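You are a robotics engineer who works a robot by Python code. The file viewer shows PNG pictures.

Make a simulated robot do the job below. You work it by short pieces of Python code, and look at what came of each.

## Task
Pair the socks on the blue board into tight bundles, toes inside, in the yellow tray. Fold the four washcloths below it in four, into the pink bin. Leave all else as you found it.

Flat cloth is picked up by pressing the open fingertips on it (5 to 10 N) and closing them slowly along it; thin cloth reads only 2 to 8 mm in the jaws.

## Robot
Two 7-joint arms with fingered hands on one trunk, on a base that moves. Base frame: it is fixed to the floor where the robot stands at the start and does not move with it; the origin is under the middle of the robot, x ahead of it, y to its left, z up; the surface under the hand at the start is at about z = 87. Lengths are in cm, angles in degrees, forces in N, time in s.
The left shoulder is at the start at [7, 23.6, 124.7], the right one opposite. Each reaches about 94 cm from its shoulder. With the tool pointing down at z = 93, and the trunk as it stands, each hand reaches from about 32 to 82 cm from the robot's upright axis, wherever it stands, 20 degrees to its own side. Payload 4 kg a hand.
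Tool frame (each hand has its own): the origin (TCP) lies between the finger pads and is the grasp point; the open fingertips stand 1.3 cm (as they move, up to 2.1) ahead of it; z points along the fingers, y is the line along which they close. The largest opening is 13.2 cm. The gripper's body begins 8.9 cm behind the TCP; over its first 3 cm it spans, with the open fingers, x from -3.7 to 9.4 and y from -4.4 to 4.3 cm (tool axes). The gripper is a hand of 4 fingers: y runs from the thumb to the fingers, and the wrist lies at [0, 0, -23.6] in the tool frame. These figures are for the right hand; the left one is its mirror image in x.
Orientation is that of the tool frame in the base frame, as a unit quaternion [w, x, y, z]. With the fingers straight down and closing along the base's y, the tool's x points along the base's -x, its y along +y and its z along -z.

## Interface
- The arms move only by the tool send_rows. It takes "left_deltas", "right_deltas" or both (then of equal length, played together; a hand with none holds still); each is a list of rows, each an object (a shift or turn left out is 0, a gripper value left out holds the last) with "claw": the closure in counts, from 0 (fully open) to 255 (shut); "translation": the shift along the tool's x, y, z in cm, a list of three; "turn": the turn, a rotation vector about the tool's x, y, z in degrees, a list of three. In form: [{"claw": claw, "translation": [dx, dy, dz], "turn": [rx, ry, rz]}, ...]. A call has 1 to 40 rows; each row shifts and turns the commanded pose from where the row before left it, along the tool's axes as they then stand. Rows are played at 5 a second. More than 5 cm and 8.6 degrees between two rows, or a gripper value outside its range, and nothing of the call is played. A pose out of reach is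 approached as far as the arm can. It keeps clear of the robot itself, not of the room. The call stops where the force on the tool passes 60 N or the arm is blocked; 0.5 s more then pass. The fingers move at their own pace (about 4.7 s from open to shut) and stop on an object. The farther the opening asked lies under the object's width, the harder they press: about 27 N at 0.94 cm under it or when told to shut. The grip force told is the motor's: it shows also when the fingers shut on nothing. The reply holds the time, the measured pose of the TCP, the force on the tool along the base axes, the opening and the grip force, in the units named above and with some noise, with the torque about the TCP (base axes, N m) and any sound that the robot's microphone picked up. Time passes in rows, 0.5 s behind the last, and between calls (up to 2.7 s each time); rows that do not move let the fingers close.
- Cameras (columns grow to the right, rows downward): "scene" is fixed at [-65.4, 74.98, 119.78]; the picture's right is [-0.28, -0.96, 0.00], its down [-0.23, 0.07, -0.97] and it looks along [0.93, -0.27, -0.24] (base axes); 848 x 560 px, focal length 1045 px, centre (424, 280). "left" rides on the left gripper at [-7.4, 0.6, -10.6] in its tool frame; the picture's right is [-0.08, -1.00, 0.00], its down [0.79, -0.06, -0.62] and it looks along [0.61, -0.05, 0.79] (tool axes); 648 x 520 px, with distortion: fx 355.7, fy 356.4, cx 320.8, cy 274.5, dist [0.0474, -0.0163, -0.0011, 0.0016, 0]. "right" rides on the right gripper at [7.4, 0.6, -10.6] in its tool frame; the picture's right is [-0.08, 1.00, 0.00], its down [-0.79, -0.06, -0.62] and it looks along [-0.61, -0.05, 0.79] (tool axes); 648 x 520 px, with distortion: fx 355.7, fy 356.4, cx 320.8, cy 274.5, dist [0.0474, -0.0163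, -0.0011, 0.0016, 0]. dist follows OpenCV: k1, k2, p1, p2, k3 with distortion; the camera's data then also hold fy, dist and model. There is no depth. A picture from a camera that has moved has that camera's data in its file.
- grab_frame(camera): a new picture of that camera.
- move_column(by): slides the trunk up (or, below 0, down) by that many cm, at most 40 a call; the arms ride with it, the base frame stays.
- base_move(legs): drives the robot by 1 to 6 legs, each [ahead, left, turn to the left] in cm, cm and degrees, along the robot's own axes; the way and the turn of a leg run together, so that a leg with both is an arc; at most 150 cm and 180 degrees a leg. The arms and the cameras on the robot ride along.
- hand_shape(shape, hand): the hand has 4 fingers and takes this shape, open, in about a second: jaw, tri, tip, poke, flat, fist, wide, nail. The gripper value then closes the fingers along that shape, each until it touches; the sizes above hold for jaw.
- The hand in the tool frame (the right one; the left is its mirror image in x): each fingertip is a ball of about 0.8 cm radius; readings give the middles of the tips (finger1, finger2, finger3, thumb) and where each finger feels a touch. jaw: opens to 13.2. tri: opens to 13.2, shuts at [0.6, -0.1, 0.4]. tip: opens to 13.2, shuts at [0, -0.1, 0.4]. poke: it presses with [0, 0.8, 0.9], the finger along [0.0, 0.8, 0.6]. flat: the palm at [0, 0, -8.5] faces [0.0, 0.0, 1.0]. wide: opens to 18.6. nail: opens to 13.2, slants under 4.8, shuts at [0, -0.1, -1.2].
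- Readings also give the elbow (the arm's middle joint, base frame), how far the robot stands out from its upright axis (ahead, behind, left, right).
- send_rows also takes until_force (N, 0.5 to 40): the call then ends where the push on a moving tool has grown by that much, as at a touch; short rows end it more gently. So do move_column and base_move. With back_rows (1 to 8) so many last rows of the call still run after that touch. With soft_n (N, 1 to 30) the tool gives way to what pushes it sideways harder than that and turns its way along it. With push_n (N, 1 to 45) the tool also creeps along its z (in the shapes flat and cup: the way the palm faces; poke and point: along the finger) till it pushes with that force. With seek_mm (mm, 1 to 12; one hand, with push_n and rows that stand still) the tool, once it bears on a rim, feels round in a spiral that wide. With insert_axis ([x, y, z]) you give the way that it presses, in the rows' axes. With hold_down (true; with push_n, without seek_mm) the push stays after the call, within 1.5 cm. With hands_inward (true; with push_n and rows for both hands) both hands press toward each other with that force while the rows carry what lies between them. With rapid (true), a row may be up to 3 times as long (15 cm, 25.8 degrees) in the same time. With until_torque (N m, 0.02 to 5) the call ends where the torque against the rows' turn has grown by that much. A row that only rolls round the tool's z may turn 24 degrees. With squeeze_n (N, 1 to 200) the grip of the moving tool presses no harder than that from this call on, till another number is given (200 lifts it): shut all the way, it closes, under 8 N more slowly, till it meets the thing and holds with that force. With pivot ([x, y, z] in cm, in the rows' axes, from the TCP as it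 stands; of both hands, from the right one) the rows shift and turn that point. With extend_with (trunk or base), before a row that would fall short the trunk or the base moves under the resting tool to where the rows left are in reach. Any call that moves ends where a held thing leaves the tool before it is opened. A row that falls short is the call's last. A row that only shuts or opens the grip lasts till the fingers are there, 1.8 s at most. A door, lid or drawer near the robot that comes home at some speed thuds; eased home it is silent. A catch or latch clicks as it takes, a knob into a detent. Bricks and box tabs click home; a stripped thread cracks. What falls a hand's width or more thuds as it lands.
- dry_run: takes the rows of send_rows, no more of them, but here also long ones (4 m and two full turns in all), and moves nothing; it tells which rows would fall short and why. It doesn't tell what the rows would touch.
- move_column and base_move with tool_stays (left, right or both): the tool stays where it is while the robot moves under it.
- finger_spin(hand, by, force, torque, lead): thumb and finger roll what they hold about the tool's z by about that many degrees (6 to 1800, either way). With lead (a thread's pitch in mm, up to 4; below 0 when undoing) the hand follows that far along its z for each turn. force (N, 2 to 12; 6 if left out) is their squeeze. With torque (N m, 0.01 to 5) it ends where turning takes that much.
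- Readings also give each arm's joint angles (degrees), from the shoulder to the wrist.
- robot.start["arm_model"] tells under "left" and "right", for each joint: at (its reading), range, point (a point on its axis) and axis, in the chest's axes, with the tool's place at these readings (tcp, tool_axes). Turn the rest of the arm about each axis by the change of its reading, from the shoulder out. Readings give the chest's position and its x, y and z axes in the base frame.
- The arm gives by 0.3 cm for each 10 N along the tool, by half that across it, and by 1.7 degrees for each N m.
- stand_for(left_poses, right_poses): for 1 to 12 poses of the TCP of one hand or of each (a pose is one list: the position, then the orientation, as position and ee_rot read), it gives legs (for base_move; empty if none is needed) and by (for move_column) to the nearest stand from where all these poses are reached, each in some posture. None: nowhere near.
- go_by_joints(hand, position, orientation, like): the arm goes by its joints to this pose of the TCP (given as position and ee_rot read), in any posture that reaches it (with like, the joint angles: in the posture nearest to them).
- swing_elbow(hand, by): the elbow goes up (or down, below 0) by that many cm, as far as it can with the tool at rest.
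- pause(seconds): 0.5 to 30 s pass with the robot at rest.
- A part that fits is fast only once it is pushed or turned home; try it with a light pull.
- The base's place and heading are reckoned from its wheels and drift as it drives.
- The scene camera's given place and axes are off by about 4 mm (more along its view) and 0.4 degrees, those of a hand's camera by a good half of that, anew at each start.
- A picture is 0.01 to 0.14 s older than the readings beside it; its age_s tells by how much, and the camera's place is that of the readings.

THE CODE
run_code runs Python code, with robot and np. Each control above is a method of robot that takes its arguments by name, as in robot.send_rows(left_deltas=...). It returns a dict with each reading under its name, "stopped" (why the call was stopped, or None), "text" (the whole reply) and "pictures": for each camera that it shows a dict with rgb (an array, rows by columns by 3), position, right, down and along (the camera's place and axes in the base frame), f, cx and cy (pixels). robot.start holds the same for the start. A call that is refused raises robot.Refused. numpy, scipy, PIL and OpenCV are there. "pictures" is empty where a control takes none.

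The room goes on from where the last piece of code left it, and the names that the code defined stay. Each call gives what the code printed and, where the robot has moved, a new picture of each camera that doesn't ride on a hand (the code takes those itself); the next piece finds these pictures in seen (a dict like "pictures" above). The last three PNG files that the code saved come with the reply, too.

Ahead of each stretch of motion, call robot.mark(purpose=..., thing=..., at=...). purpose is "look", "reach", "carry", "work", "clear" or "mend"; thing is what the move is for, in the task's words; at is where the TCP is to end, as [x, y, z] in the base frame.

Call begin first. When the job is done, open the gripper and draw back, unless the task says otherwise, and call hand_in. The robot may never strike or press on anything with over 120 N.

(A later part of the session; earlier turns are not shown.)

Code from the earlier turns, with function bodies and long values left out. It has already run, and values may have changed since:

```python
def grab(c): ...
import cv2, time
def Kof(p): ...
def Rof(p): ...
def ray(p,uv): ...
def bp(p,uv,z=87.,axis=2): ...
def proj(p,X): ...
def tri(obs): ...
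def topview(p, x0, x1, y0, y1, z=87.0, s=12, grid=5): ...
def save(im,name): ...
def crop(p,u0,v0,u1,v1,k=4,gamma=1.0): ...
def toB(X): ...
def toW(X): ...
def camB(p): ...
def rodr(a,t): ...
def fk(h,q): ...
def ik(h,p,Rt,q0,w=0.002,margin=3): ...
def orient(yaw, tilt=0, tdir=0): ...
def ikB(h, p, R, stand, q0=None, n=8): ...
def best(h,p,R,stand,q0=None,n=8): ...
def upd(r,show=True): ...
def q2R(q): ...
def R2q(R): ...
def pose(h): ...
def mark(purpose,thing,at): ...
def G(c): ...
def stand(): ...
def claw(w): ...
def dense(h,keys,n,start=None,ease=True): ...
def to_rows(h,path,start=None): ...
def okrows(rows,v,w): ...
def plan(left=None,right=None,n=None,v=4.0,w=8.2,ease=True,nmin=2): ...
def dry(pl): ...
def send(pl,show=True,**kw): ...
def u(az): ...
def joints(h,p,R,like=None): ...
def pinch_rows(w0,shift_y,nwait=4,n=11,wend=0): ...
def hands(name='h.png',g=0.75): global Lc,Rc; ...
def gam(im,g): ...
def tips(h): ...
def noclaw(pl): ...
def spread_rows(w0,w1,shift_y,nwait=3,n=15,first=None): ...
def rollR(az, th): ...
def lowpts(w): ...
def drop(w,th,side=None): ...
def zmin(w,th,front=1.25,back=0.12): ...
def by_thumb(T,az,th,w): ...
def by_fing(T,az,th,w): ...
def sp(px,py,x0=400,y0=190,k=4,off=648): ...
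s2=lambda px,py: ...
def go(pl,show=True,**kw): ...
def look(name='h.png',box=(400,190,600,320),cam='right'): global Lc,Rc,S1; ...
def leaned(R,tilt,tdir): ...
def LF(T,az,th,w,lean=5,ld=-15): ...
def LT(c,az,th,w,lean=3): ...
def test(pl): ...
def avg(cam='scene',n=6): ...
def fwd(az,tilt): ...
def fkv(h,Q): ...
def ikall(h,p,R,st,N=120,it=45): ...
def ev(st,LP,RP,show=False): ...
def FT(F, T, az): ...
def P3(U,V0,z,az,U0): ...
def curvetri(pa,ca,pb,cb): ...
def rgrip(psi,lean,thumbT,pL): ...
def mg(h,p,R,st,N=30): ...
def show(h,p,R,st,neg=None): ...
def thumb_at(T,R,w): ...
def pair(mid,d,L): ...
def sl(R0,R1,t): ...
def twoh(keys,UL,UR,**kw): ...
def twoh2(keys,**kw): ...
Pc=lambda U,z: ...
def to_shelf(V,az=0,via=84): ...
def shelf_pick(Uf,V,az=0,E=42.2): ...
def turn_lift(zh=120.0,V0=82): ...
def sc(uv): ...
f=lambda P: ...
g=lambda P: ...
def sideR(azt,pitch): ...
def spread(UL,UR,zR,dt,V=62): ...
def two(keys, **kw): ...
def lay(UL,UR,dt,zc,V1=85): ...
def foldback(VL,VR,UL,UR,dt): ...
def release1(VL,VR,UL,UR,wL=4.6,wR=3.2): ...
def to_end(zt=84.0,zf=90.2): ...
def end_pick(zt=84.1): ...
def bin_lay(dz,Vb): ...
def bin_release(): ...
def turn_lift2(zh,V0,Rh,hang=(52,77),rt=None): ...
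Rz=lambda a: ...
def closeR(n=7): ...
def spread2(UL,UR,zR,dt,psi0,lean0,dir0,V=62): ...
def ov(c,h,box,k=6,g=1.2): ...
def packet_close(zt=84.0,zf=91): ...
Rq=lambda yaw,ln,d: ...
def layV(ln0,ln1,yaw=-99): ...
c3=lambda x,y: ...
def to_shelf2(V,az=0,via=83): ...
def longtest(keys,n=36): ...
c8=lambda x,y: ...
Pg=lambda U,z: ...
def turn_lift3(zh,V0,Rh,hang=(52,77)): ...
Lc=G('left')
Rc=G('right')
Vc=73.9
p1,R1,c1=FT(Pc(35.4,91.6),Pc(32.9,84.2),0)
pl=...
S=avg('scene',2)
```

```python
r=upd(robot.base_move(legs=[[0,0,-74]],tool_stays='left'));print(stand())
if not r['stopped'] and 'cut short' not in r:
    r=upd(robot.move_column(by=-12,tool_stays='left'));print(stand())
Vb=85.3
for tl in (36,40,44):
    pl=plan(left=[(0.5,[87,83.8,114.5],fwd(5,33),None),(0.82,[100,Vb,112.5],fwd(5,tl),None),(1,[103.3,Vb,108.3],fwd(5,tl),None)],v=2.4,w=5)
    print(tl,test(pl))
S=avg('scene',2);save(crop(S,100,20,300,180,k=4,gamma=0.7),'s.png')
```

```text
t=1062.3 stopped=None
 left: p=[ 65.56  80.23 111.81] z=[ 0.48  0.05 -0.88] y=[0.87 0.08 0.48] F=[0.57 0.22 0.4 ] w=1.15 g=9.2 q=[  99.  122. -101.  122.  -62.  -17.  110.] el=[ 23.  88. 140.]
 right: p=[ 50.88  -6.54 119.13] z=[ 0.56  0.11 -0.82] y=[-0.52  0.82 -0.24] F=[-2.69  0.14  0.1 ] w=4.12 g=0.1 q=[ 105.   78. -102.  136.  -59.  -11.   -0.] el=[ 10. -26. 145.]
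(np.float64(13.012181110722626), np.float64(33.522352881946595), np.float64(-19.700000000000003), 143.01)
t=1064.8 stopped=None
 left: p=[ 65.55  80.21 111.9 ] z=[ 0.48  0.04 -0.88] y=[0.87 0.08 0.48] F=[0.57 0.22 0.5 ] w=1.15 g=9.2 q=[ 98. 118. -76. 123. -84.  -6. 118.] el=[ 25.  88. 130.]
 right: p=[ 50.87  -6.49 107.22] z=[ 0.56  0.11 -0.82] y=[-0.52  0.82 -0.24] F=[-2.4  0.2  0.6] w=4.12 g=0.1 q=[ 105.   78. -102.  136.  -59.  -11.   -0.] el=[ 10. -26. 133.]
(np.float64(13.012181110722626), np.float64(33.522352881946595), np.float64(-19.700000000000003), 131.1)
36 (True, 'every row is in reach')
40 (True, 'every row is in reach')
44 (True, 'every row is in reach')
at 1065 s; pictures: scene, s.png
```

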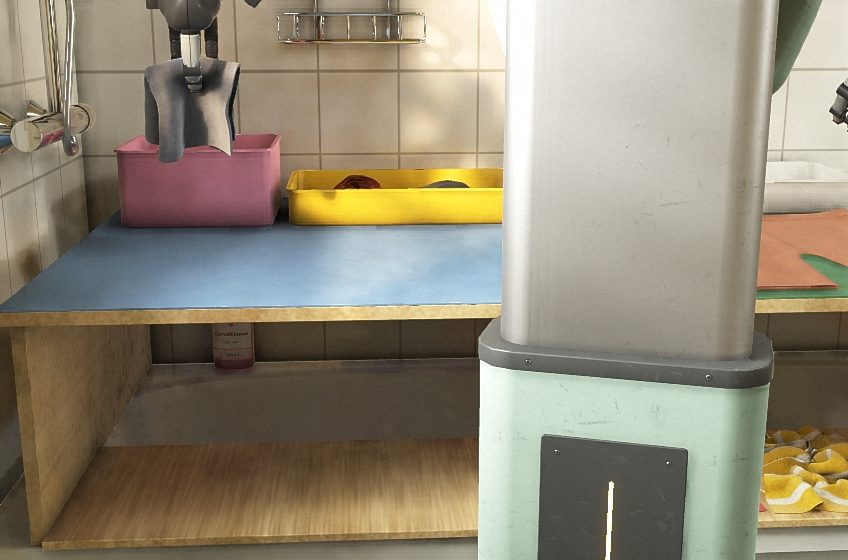

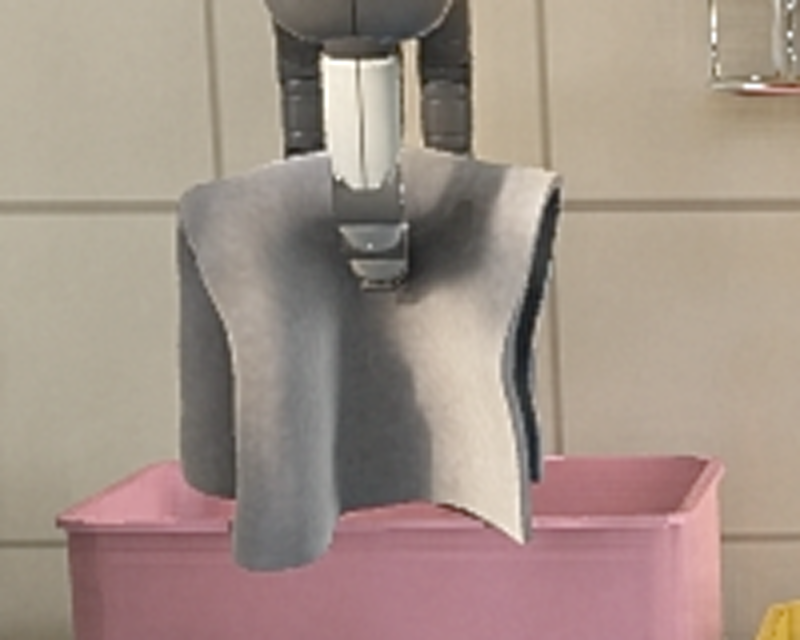

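```python
pl=plan(left=[(0.22,[73,81.3,112.8],fwd(5,38),None),(0.52,[87,83.6,113.8],fwd(5,40),None),(0.84,[100,Vb,112],fwd(5,39),None),(1,[103.4,Vb,108.3],fwd(5,38),None)],v=2.2,w=5)
print(len(pl['left_deltas']),test(pl))
go(pl)
Lc=avg('left',2);S=avg('scene',3)
save(np.hstack([gam(Lc['rgb'],0.7),cv2.resize(crop(S,110,30,290,180,k=4,gamma=0.6),(624,520))]),'h.png')
```

```text
30 (True, 'every row is in reach')
t=1071.5 stopped=None
 left: p=[103.56  85.43 108.34] z=[ 0.61  0.06 -0.79] y=[0.78 0.07 0.62] F=[0.37 0.18 0.1 ] w=1.15 g=8.8 q=[  95.   51. -112.   13.  -48.   23.   91.] el=[ 59.  69. 132.]
 right: p=[ 50.89  -6.51 107.11] z=[ 0.56  0.11 -0.82] y=[-0.52  0.82 -0.24] F=[-2.68  0.55  0.4 ] w=4.12 g=0.1 q=[ 105.   79. -102.  137.  -59.  -11.   -0.] el=[ 10. -26. 133.]
 extra {"left joints allow a turn about the tool's z of": [290.0, -80.0]}
at 1072 s; pictures: scene, h.png
```

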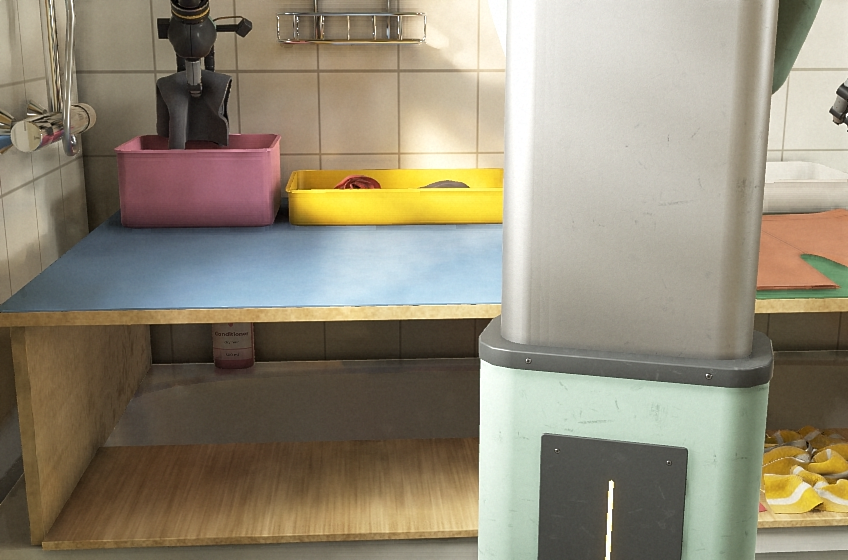

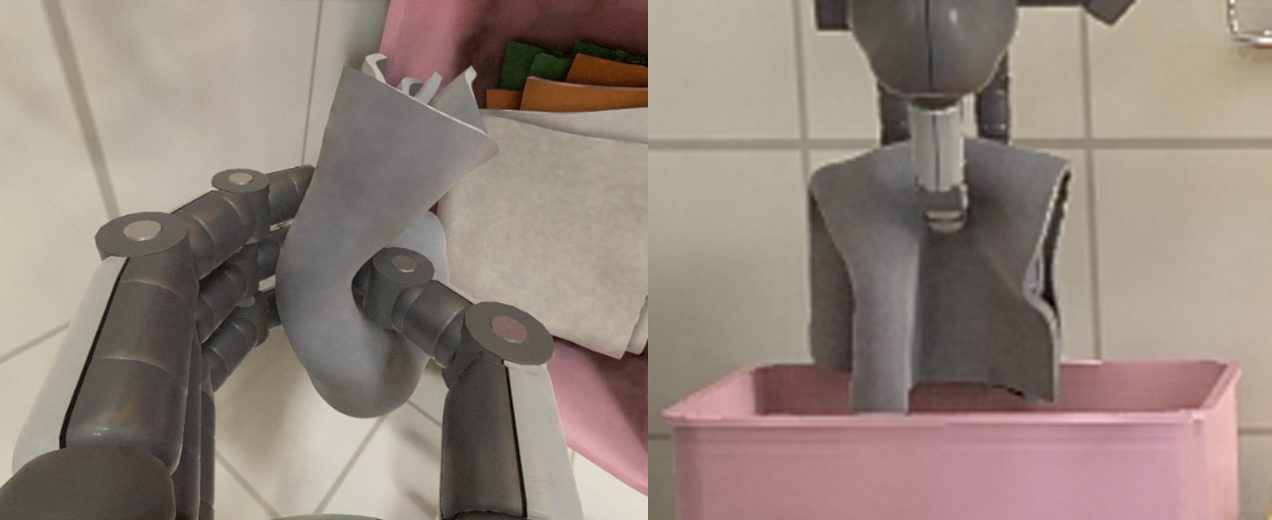

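```python
pl=plan(left=[(0.28,[102.3,85.6,105.2],fwd(5,37),None),(0.63,[98.7,85.1,102.6],fwd(5,33),None),(1,[94.8,84.6,99.8],fwd(5,26),None)],v=1.4,w=4)
print(len(pl['left_deltas']),test(pl))
go(pl)
Lc=avg('left',3);S=avg('scene',3)
save(np.hstack([gam(Lc['rgb'],0.7),cv2.resize(crop(S,110,30,290,180,k=4,gamma=0.6),(624,520))]),'h.png')
```

```text
13 (True, 'every row is in reach')
t=1075.5 stopped=None
 left: p=[94.57 84.45 99.78] z=[ 0.44  0.04 -0.9 ] y=[0.9  0.07 0.44] F=[0.36 0.69 0.5 ] w=1.08 g=9.4 q=[  93.   68. -103.   46.  -57.    6.   95.] el=[ 53.  77. 131.]
 right: p=[ 50.89  -6.51 107.12] z=[ 0.56  0.11 -0.82] y=[-0.52  0.82 -0.24] F=[-2.03  0.38  0.2 ] w=4.12 g=0.1 q=[ 105.   78. -102.  136.  -59.  -11.   -0.] el=[ 10. -26. 133.]
 extra {"left joints allow a turn about the tool's z of": [280.0, -90.0]}
at 1076 s; pictures: scene, h.png
```

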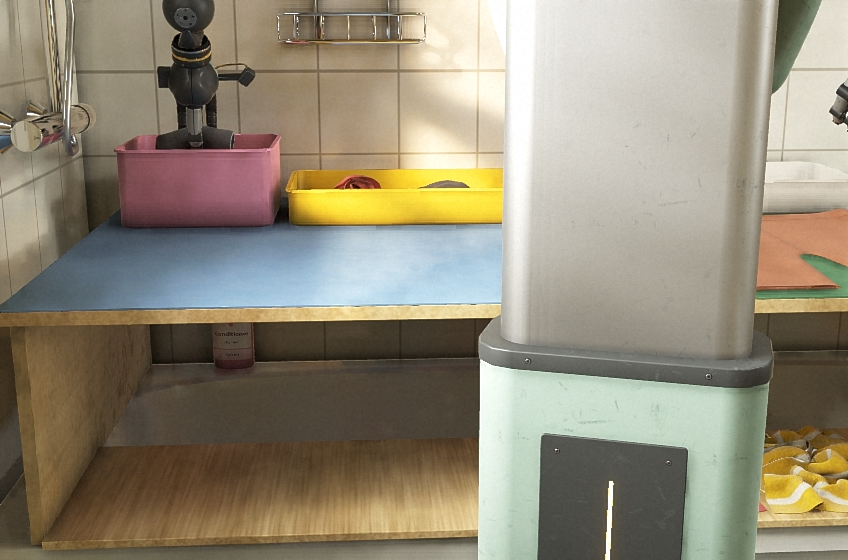

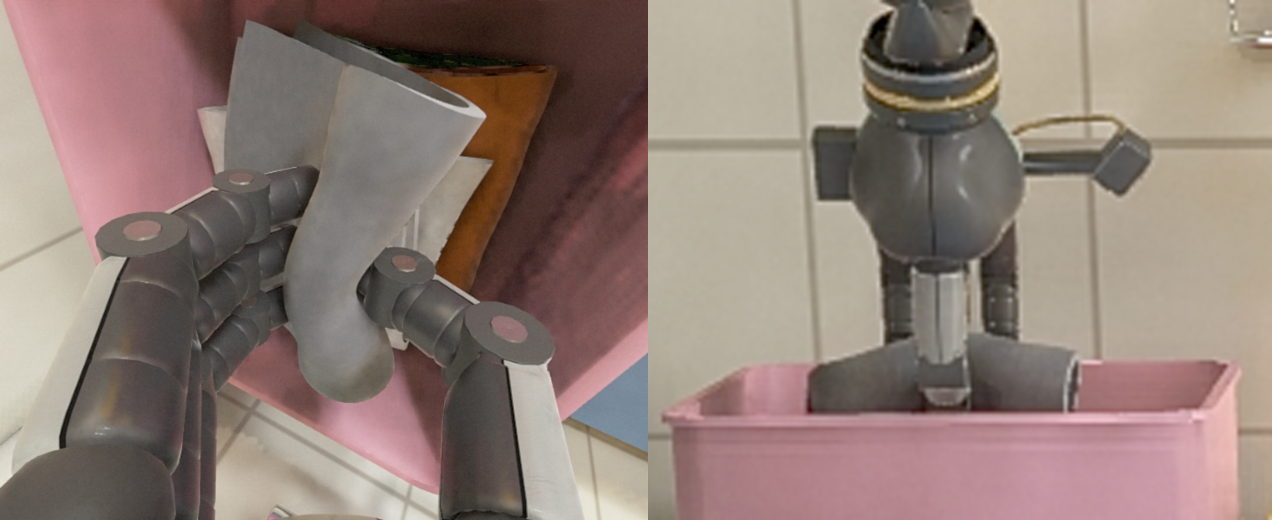

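```python
for n,uv,z in [('A',(248,20),95.3),('B',(238,38),95),('C',(300,20),94.3),('white far',(199,110),93.3),('white D',(492,160),93),('orange near',(556,68),92)]:
    print(n,bp(Lc,uv,z).round(1))
for uv in [(440,488),(380,460),(600,385),(647,348),(60,180),(15,40)]: print(uv,bp(Lc,uv,100.4).round(1))
save(crop(Lc,190,0,520,260,k=4,gamma=0.7),'h.png')
```

```text
A [101.1  78.8  95.3]
B [101.8  79.5  95. ]
C [99.4 78.5 94.3]
white far [105.7  83.7  93.3]
white D [90.5 81.7 93. ]
orange near [89.9 78.4 92. ]
(440, 488) [ 86.7  93.8 100.4]
(380, 460) [ 89.5  94.3 100.4]
(600, 385) [ 85.6  84.4 100.4]
(647, 348) [ 85.6  82.7 100.4]
(60, 180) [107.8  86.  100.4]
(15, 40) [107.5  80.5 100.4]
at 1076 s; pictures: h.png
```

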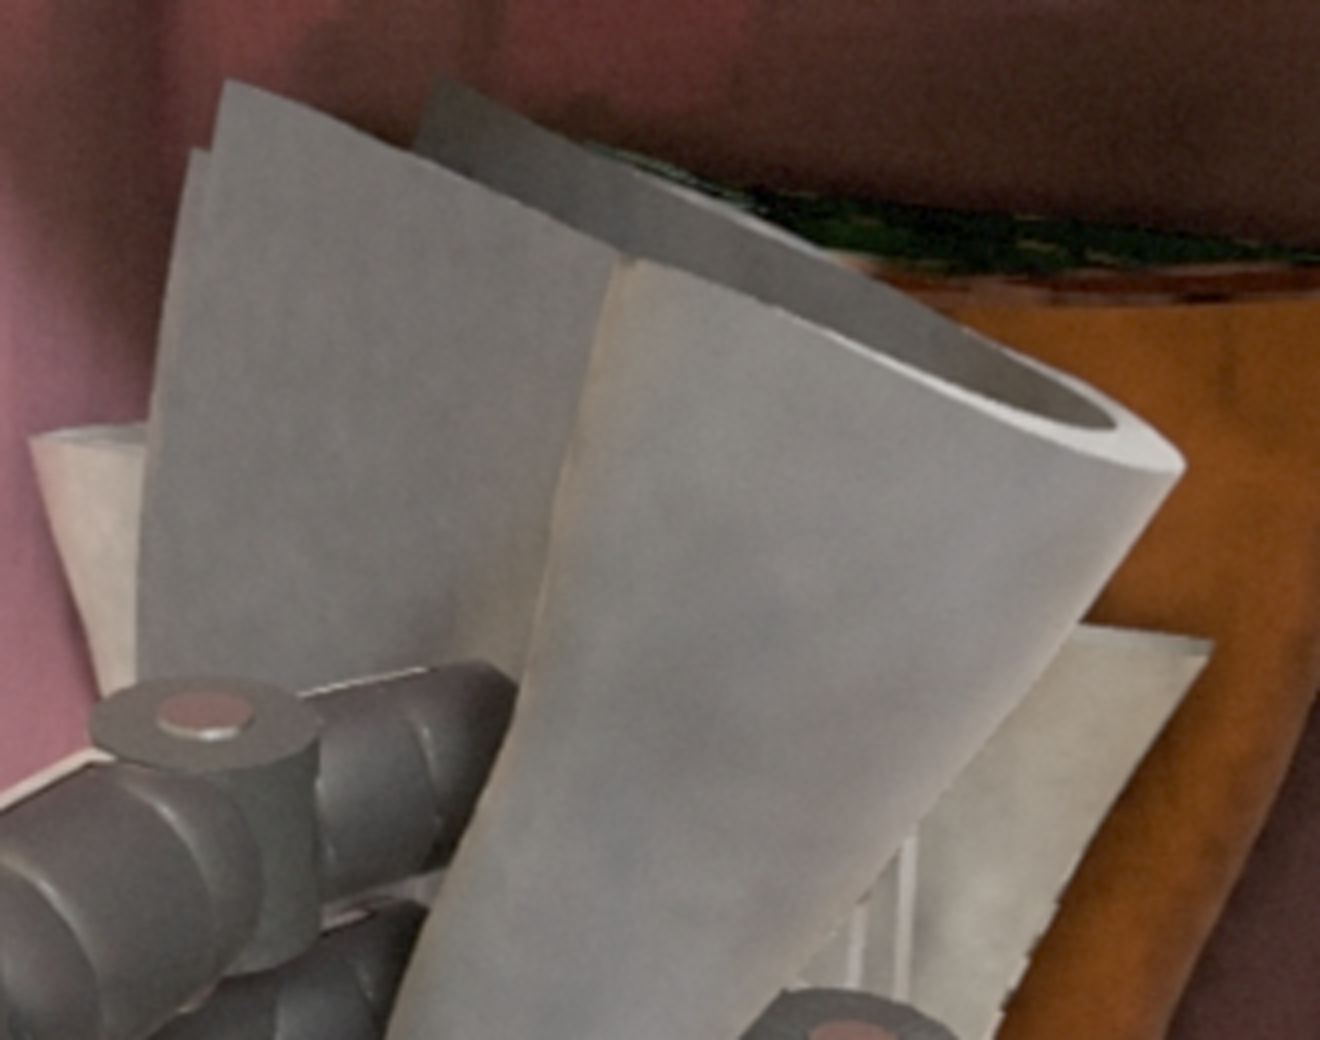

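```python
p,R=pose('left')
mark('clear','grey washcloth in the pink bin',[89,85,111])
q=np.array([95.4,85.0,98.5])
k=[(0.2,q,R,255),(0.52,q+np.array([-0.3,0,0.6]),R,claw(2.9)),(0.68,q+np.array([-1.1,0,3.0]),R,claw(3.3)),(0.83,q+np.array([-2.7,0,6.7]),R,None),(1,q+np.array([-5.5,0,12.5]),fwd(5,28),None)]
pl=plan(left=k,v=1.9,w=4,nmin=19,ease=False);print(len(pl['left_deltas']),test(pl))
go(pl,squeeze_n=12)
Lc=avg('left',4);Lbin4=Lc
save(crop(Lc,100,0,600,380,k=2.6,gamma=0.7),'h.png')
```

```text
23 (True, 'every row is in reach')
t=1081.0 stopped=None
 left: p=[ 89.92  85.02 111.02] z=[ 0.46  0.04 -0.88] y=[0.88 0.08 0.47] F=[0.82 0.48 0.7 ] w=3.01 g=0.1 q=[108.  80. -96.  61. -74.  -5.  94.] el=[ 47.  82. 134.]
 right: p=[ 50.91  -6.5  107.11] z=[ 0.56  0.11 -0.82] y=[-0.52  0.82 -0.24] F=[-2.2   0.24  0.  ] w=4.12 g=0.0 q=[ 105.   78. -102.  136.  -59.  -11.   -0.] el=[ 10. -26. 133.]
 extra {"left joints allow a turn about the tool's z of": [270.0, -80.0]}
at 1081 s; pictures: scene, h.png
```

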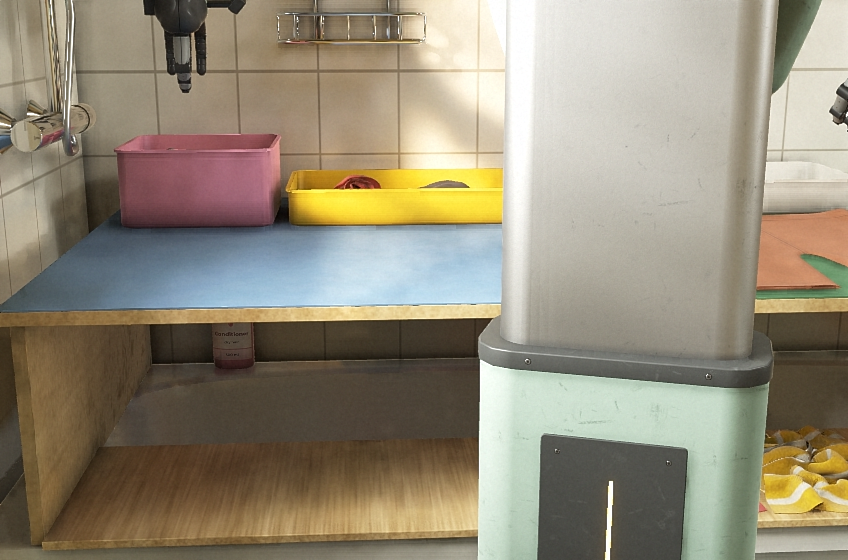

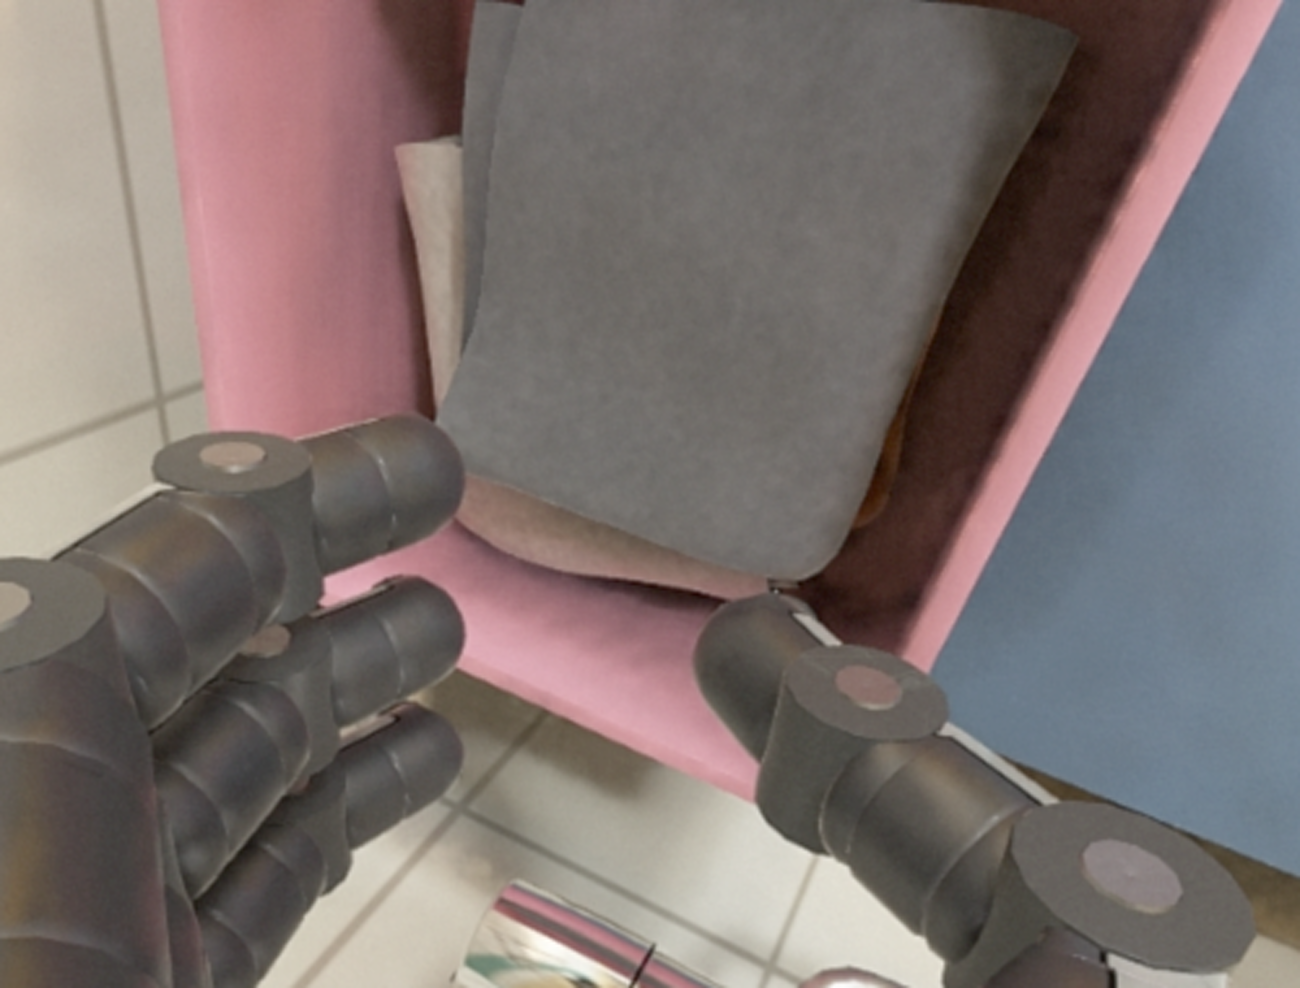

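```python
mark('clear','hands clear of the bin and tray',[66,72,112])
pR,RR_=pose('right')
go(plan(left=[(1,[85,78,112.5],fwd(0,30),claw(7))],right=[(1,pR,RR_,claw(8))],v=2.2,w=5,nmin=7,ease=False),show=False)
Lc=avg('left',3);Lbin5=Lc
save(crop(Lc,100,0,600,380,k=2.6,gamma=0.7),'h.png')
pl=plan(left=[(1,[66,72,112],fwd(-10,38),0)],right=[(1,pR,RR_,0)],v=2.6,w=5,nmin=12)
print(test(pl))
go(pl)
print(tips('left'),tips('right'))
hands('h2.png')
```

```text
(True, 'every row is in reach')
t=1087.0 stopped=None
 left: p=[ 65.99  72.02 111.95] z=[ 0.6  -0.11 -0.79] y=[ 0.78 -0.13  0.61] F=[0.25 0.26 0.6 ] w=13.21 g=0.1 q=[ 97. 123. -79. 135. -69.  -4. 111.] el=[ 23.  87. 130.]
 right: p=[ 50.83  -6.54 107.15] z=[ 0.56  0.11 -0.82] y=[-0.52  0.82 -0.24] F=[-2.58  0.57  0.4 ] w=13.21 g=0.1 q=[ 105.   78. -102.  136.  -59.  -11.   -0.] el=[ 10. -26. 133.]
 extra {"left joints allow a turn about the tool's z of": [280.0, -60.0], "right joints allow a turn about the tool's z of": [170.0, -170.0]}
[[ 71.63  68.67 116.09]
 [ 72.16  70.94 116.05]
 [ 72.48  73.28 115.9 ]
 [ 60.35  72.99 107.1 ]] [[ 45.78  -1.72 103.66]
 [ 47.34  -0.47 104.87]
 [ 48.83   0.88 106.09]
 [ 55.03 -12.74 108.64]]
at 1087 s; pictures: scene, h.png, h2.png
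```

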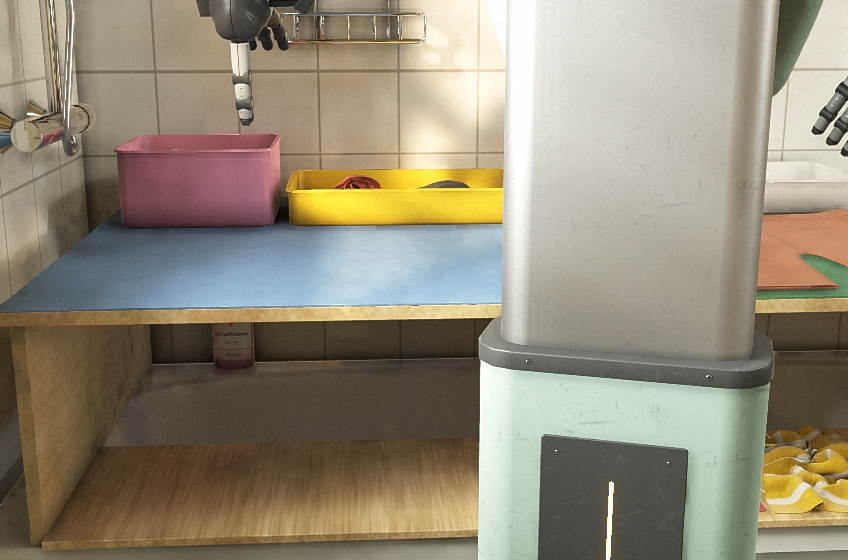

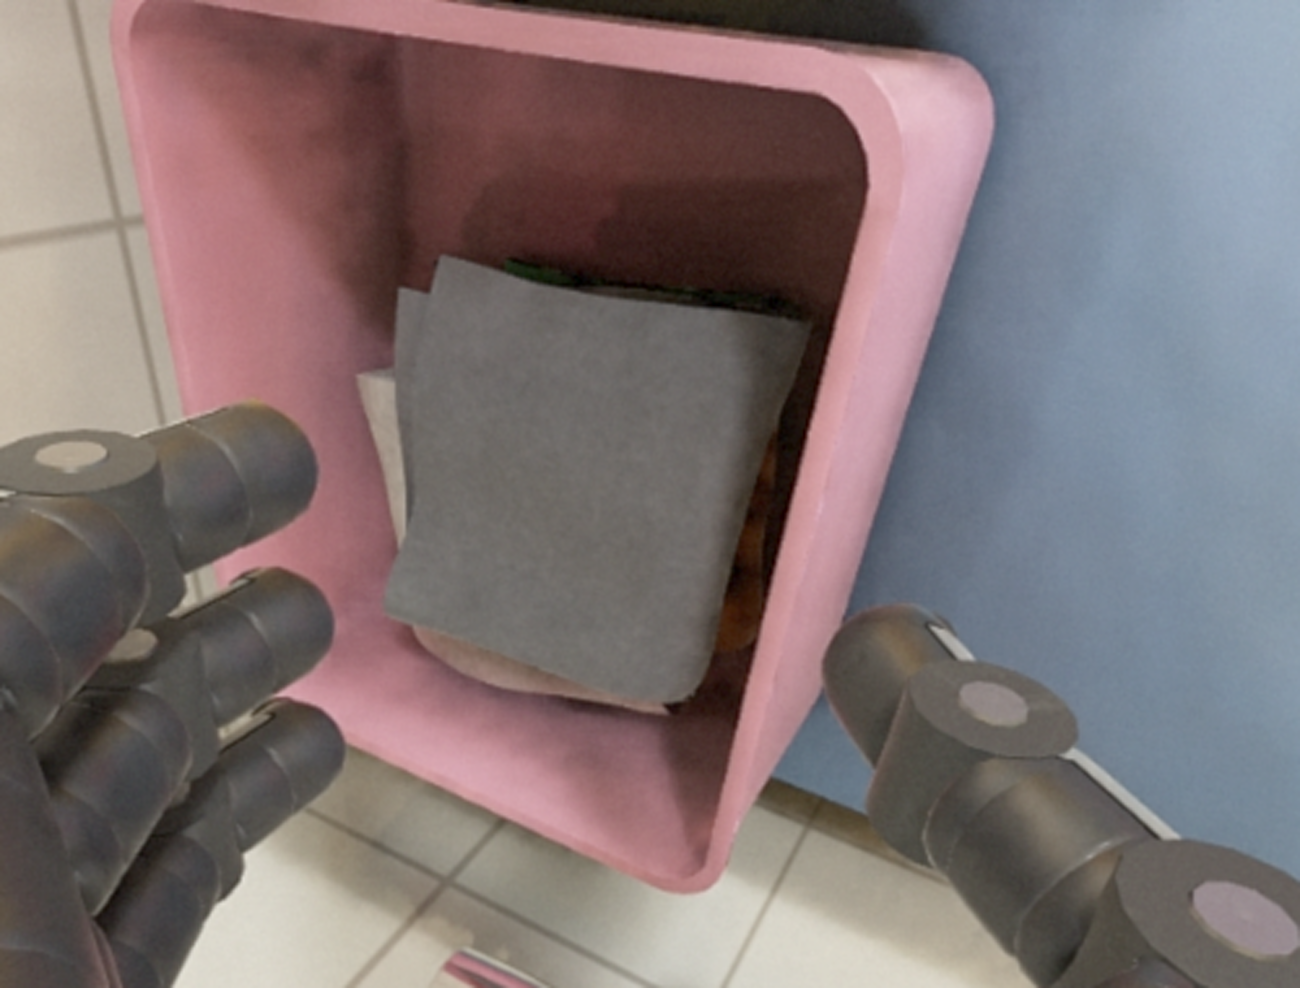

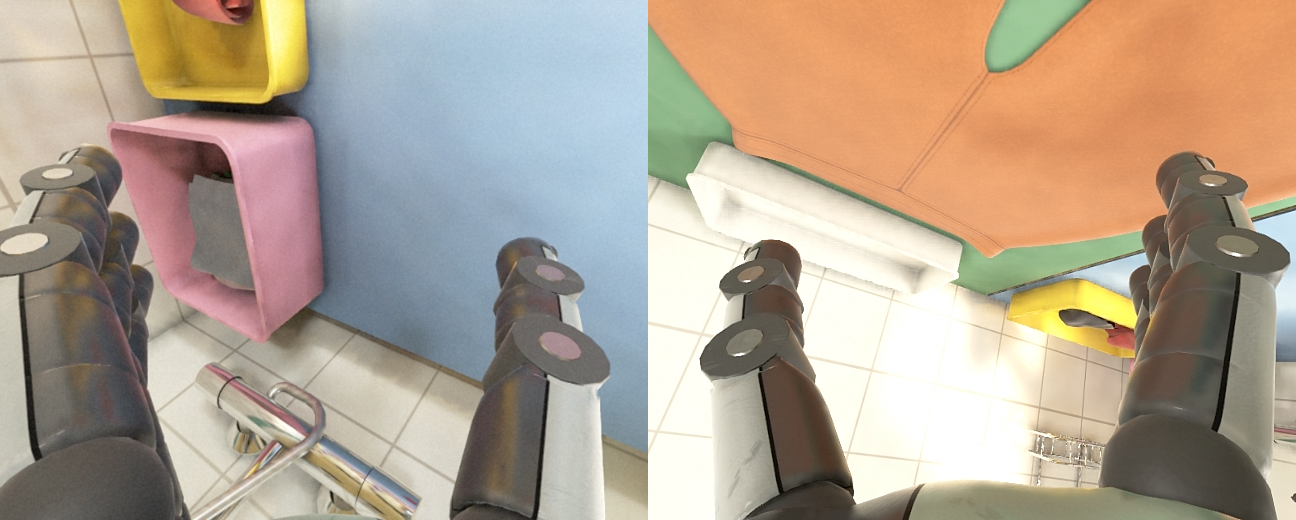

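```python
S=avg('scene',6)
S0=robot.start['pictures']['scene']['rgb'] if robot.start.get('pictures') else None
if S0 is not None:
    save(np.vstack([S0[100:560],S['rgb'][100:560].astype(np.uint8)]),'cmp.png')
c=lambda x,y:(100+x/2.6,y/2.6)
for n,a,b_ in [('fold R',c(1078,38),c(812,320)),('fold L',c(815,572),c(690,700)),('far L',c(437,420),c(386,612)),('B',c(476,2),c(398,289))]:
    print(n,tri([(Lbin4,a),(Lbin5,b_)]))
Rc=avg('right',3);Lc=avg('left',3)
save(np.hstack([cv2.resize(crop(S,280,155,510,235,k=4,gamma=0.8),(920,320)),cv2.resize(crop(Rc,350,265,500,370,k=4,gamma=1.0)[::-1,::-1],(457,320))]),'h.png')
```

```text
fold R (array([88.24, 77.93, 93.35]), [0.016830804116547454, 0.01683080411658864])
fold L (array([89.03, 90.88, 95.41]), [0.15992077677790187, 0.15992077677785918])
far L (array([ 98.42,  87.61, 101.42]), [0.31478314406857993, 0.31478314406859387])
B (array([102.75,  79.66,  94.49]), [0.014167380151911612, 0.014167380151931357])
at 1087 s; pictures: cmp.png, h.png
```

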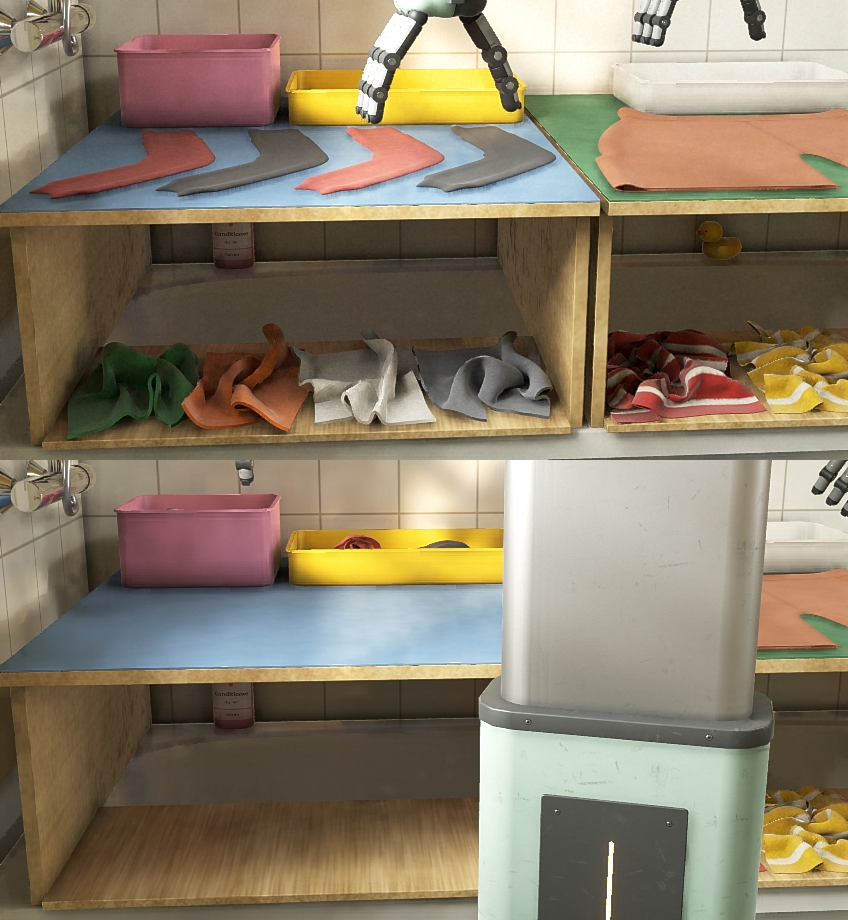

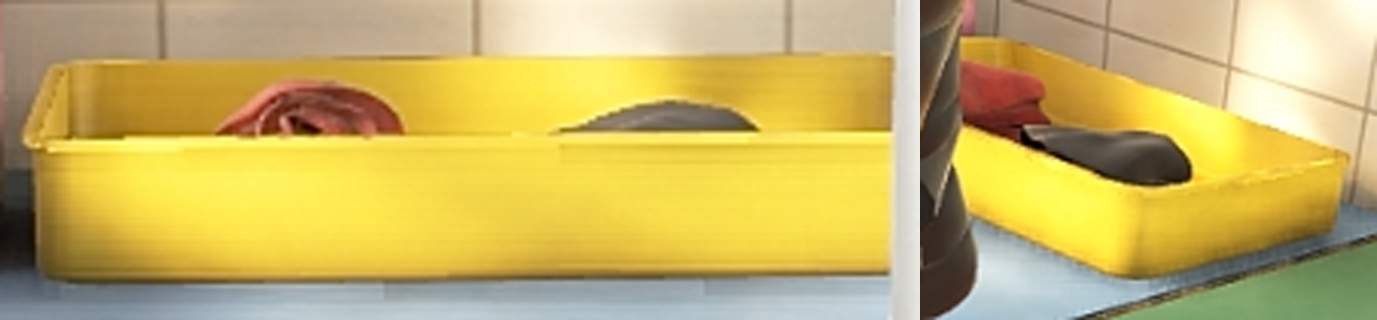

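Request:
hand_in()

```text
Handed in.
```

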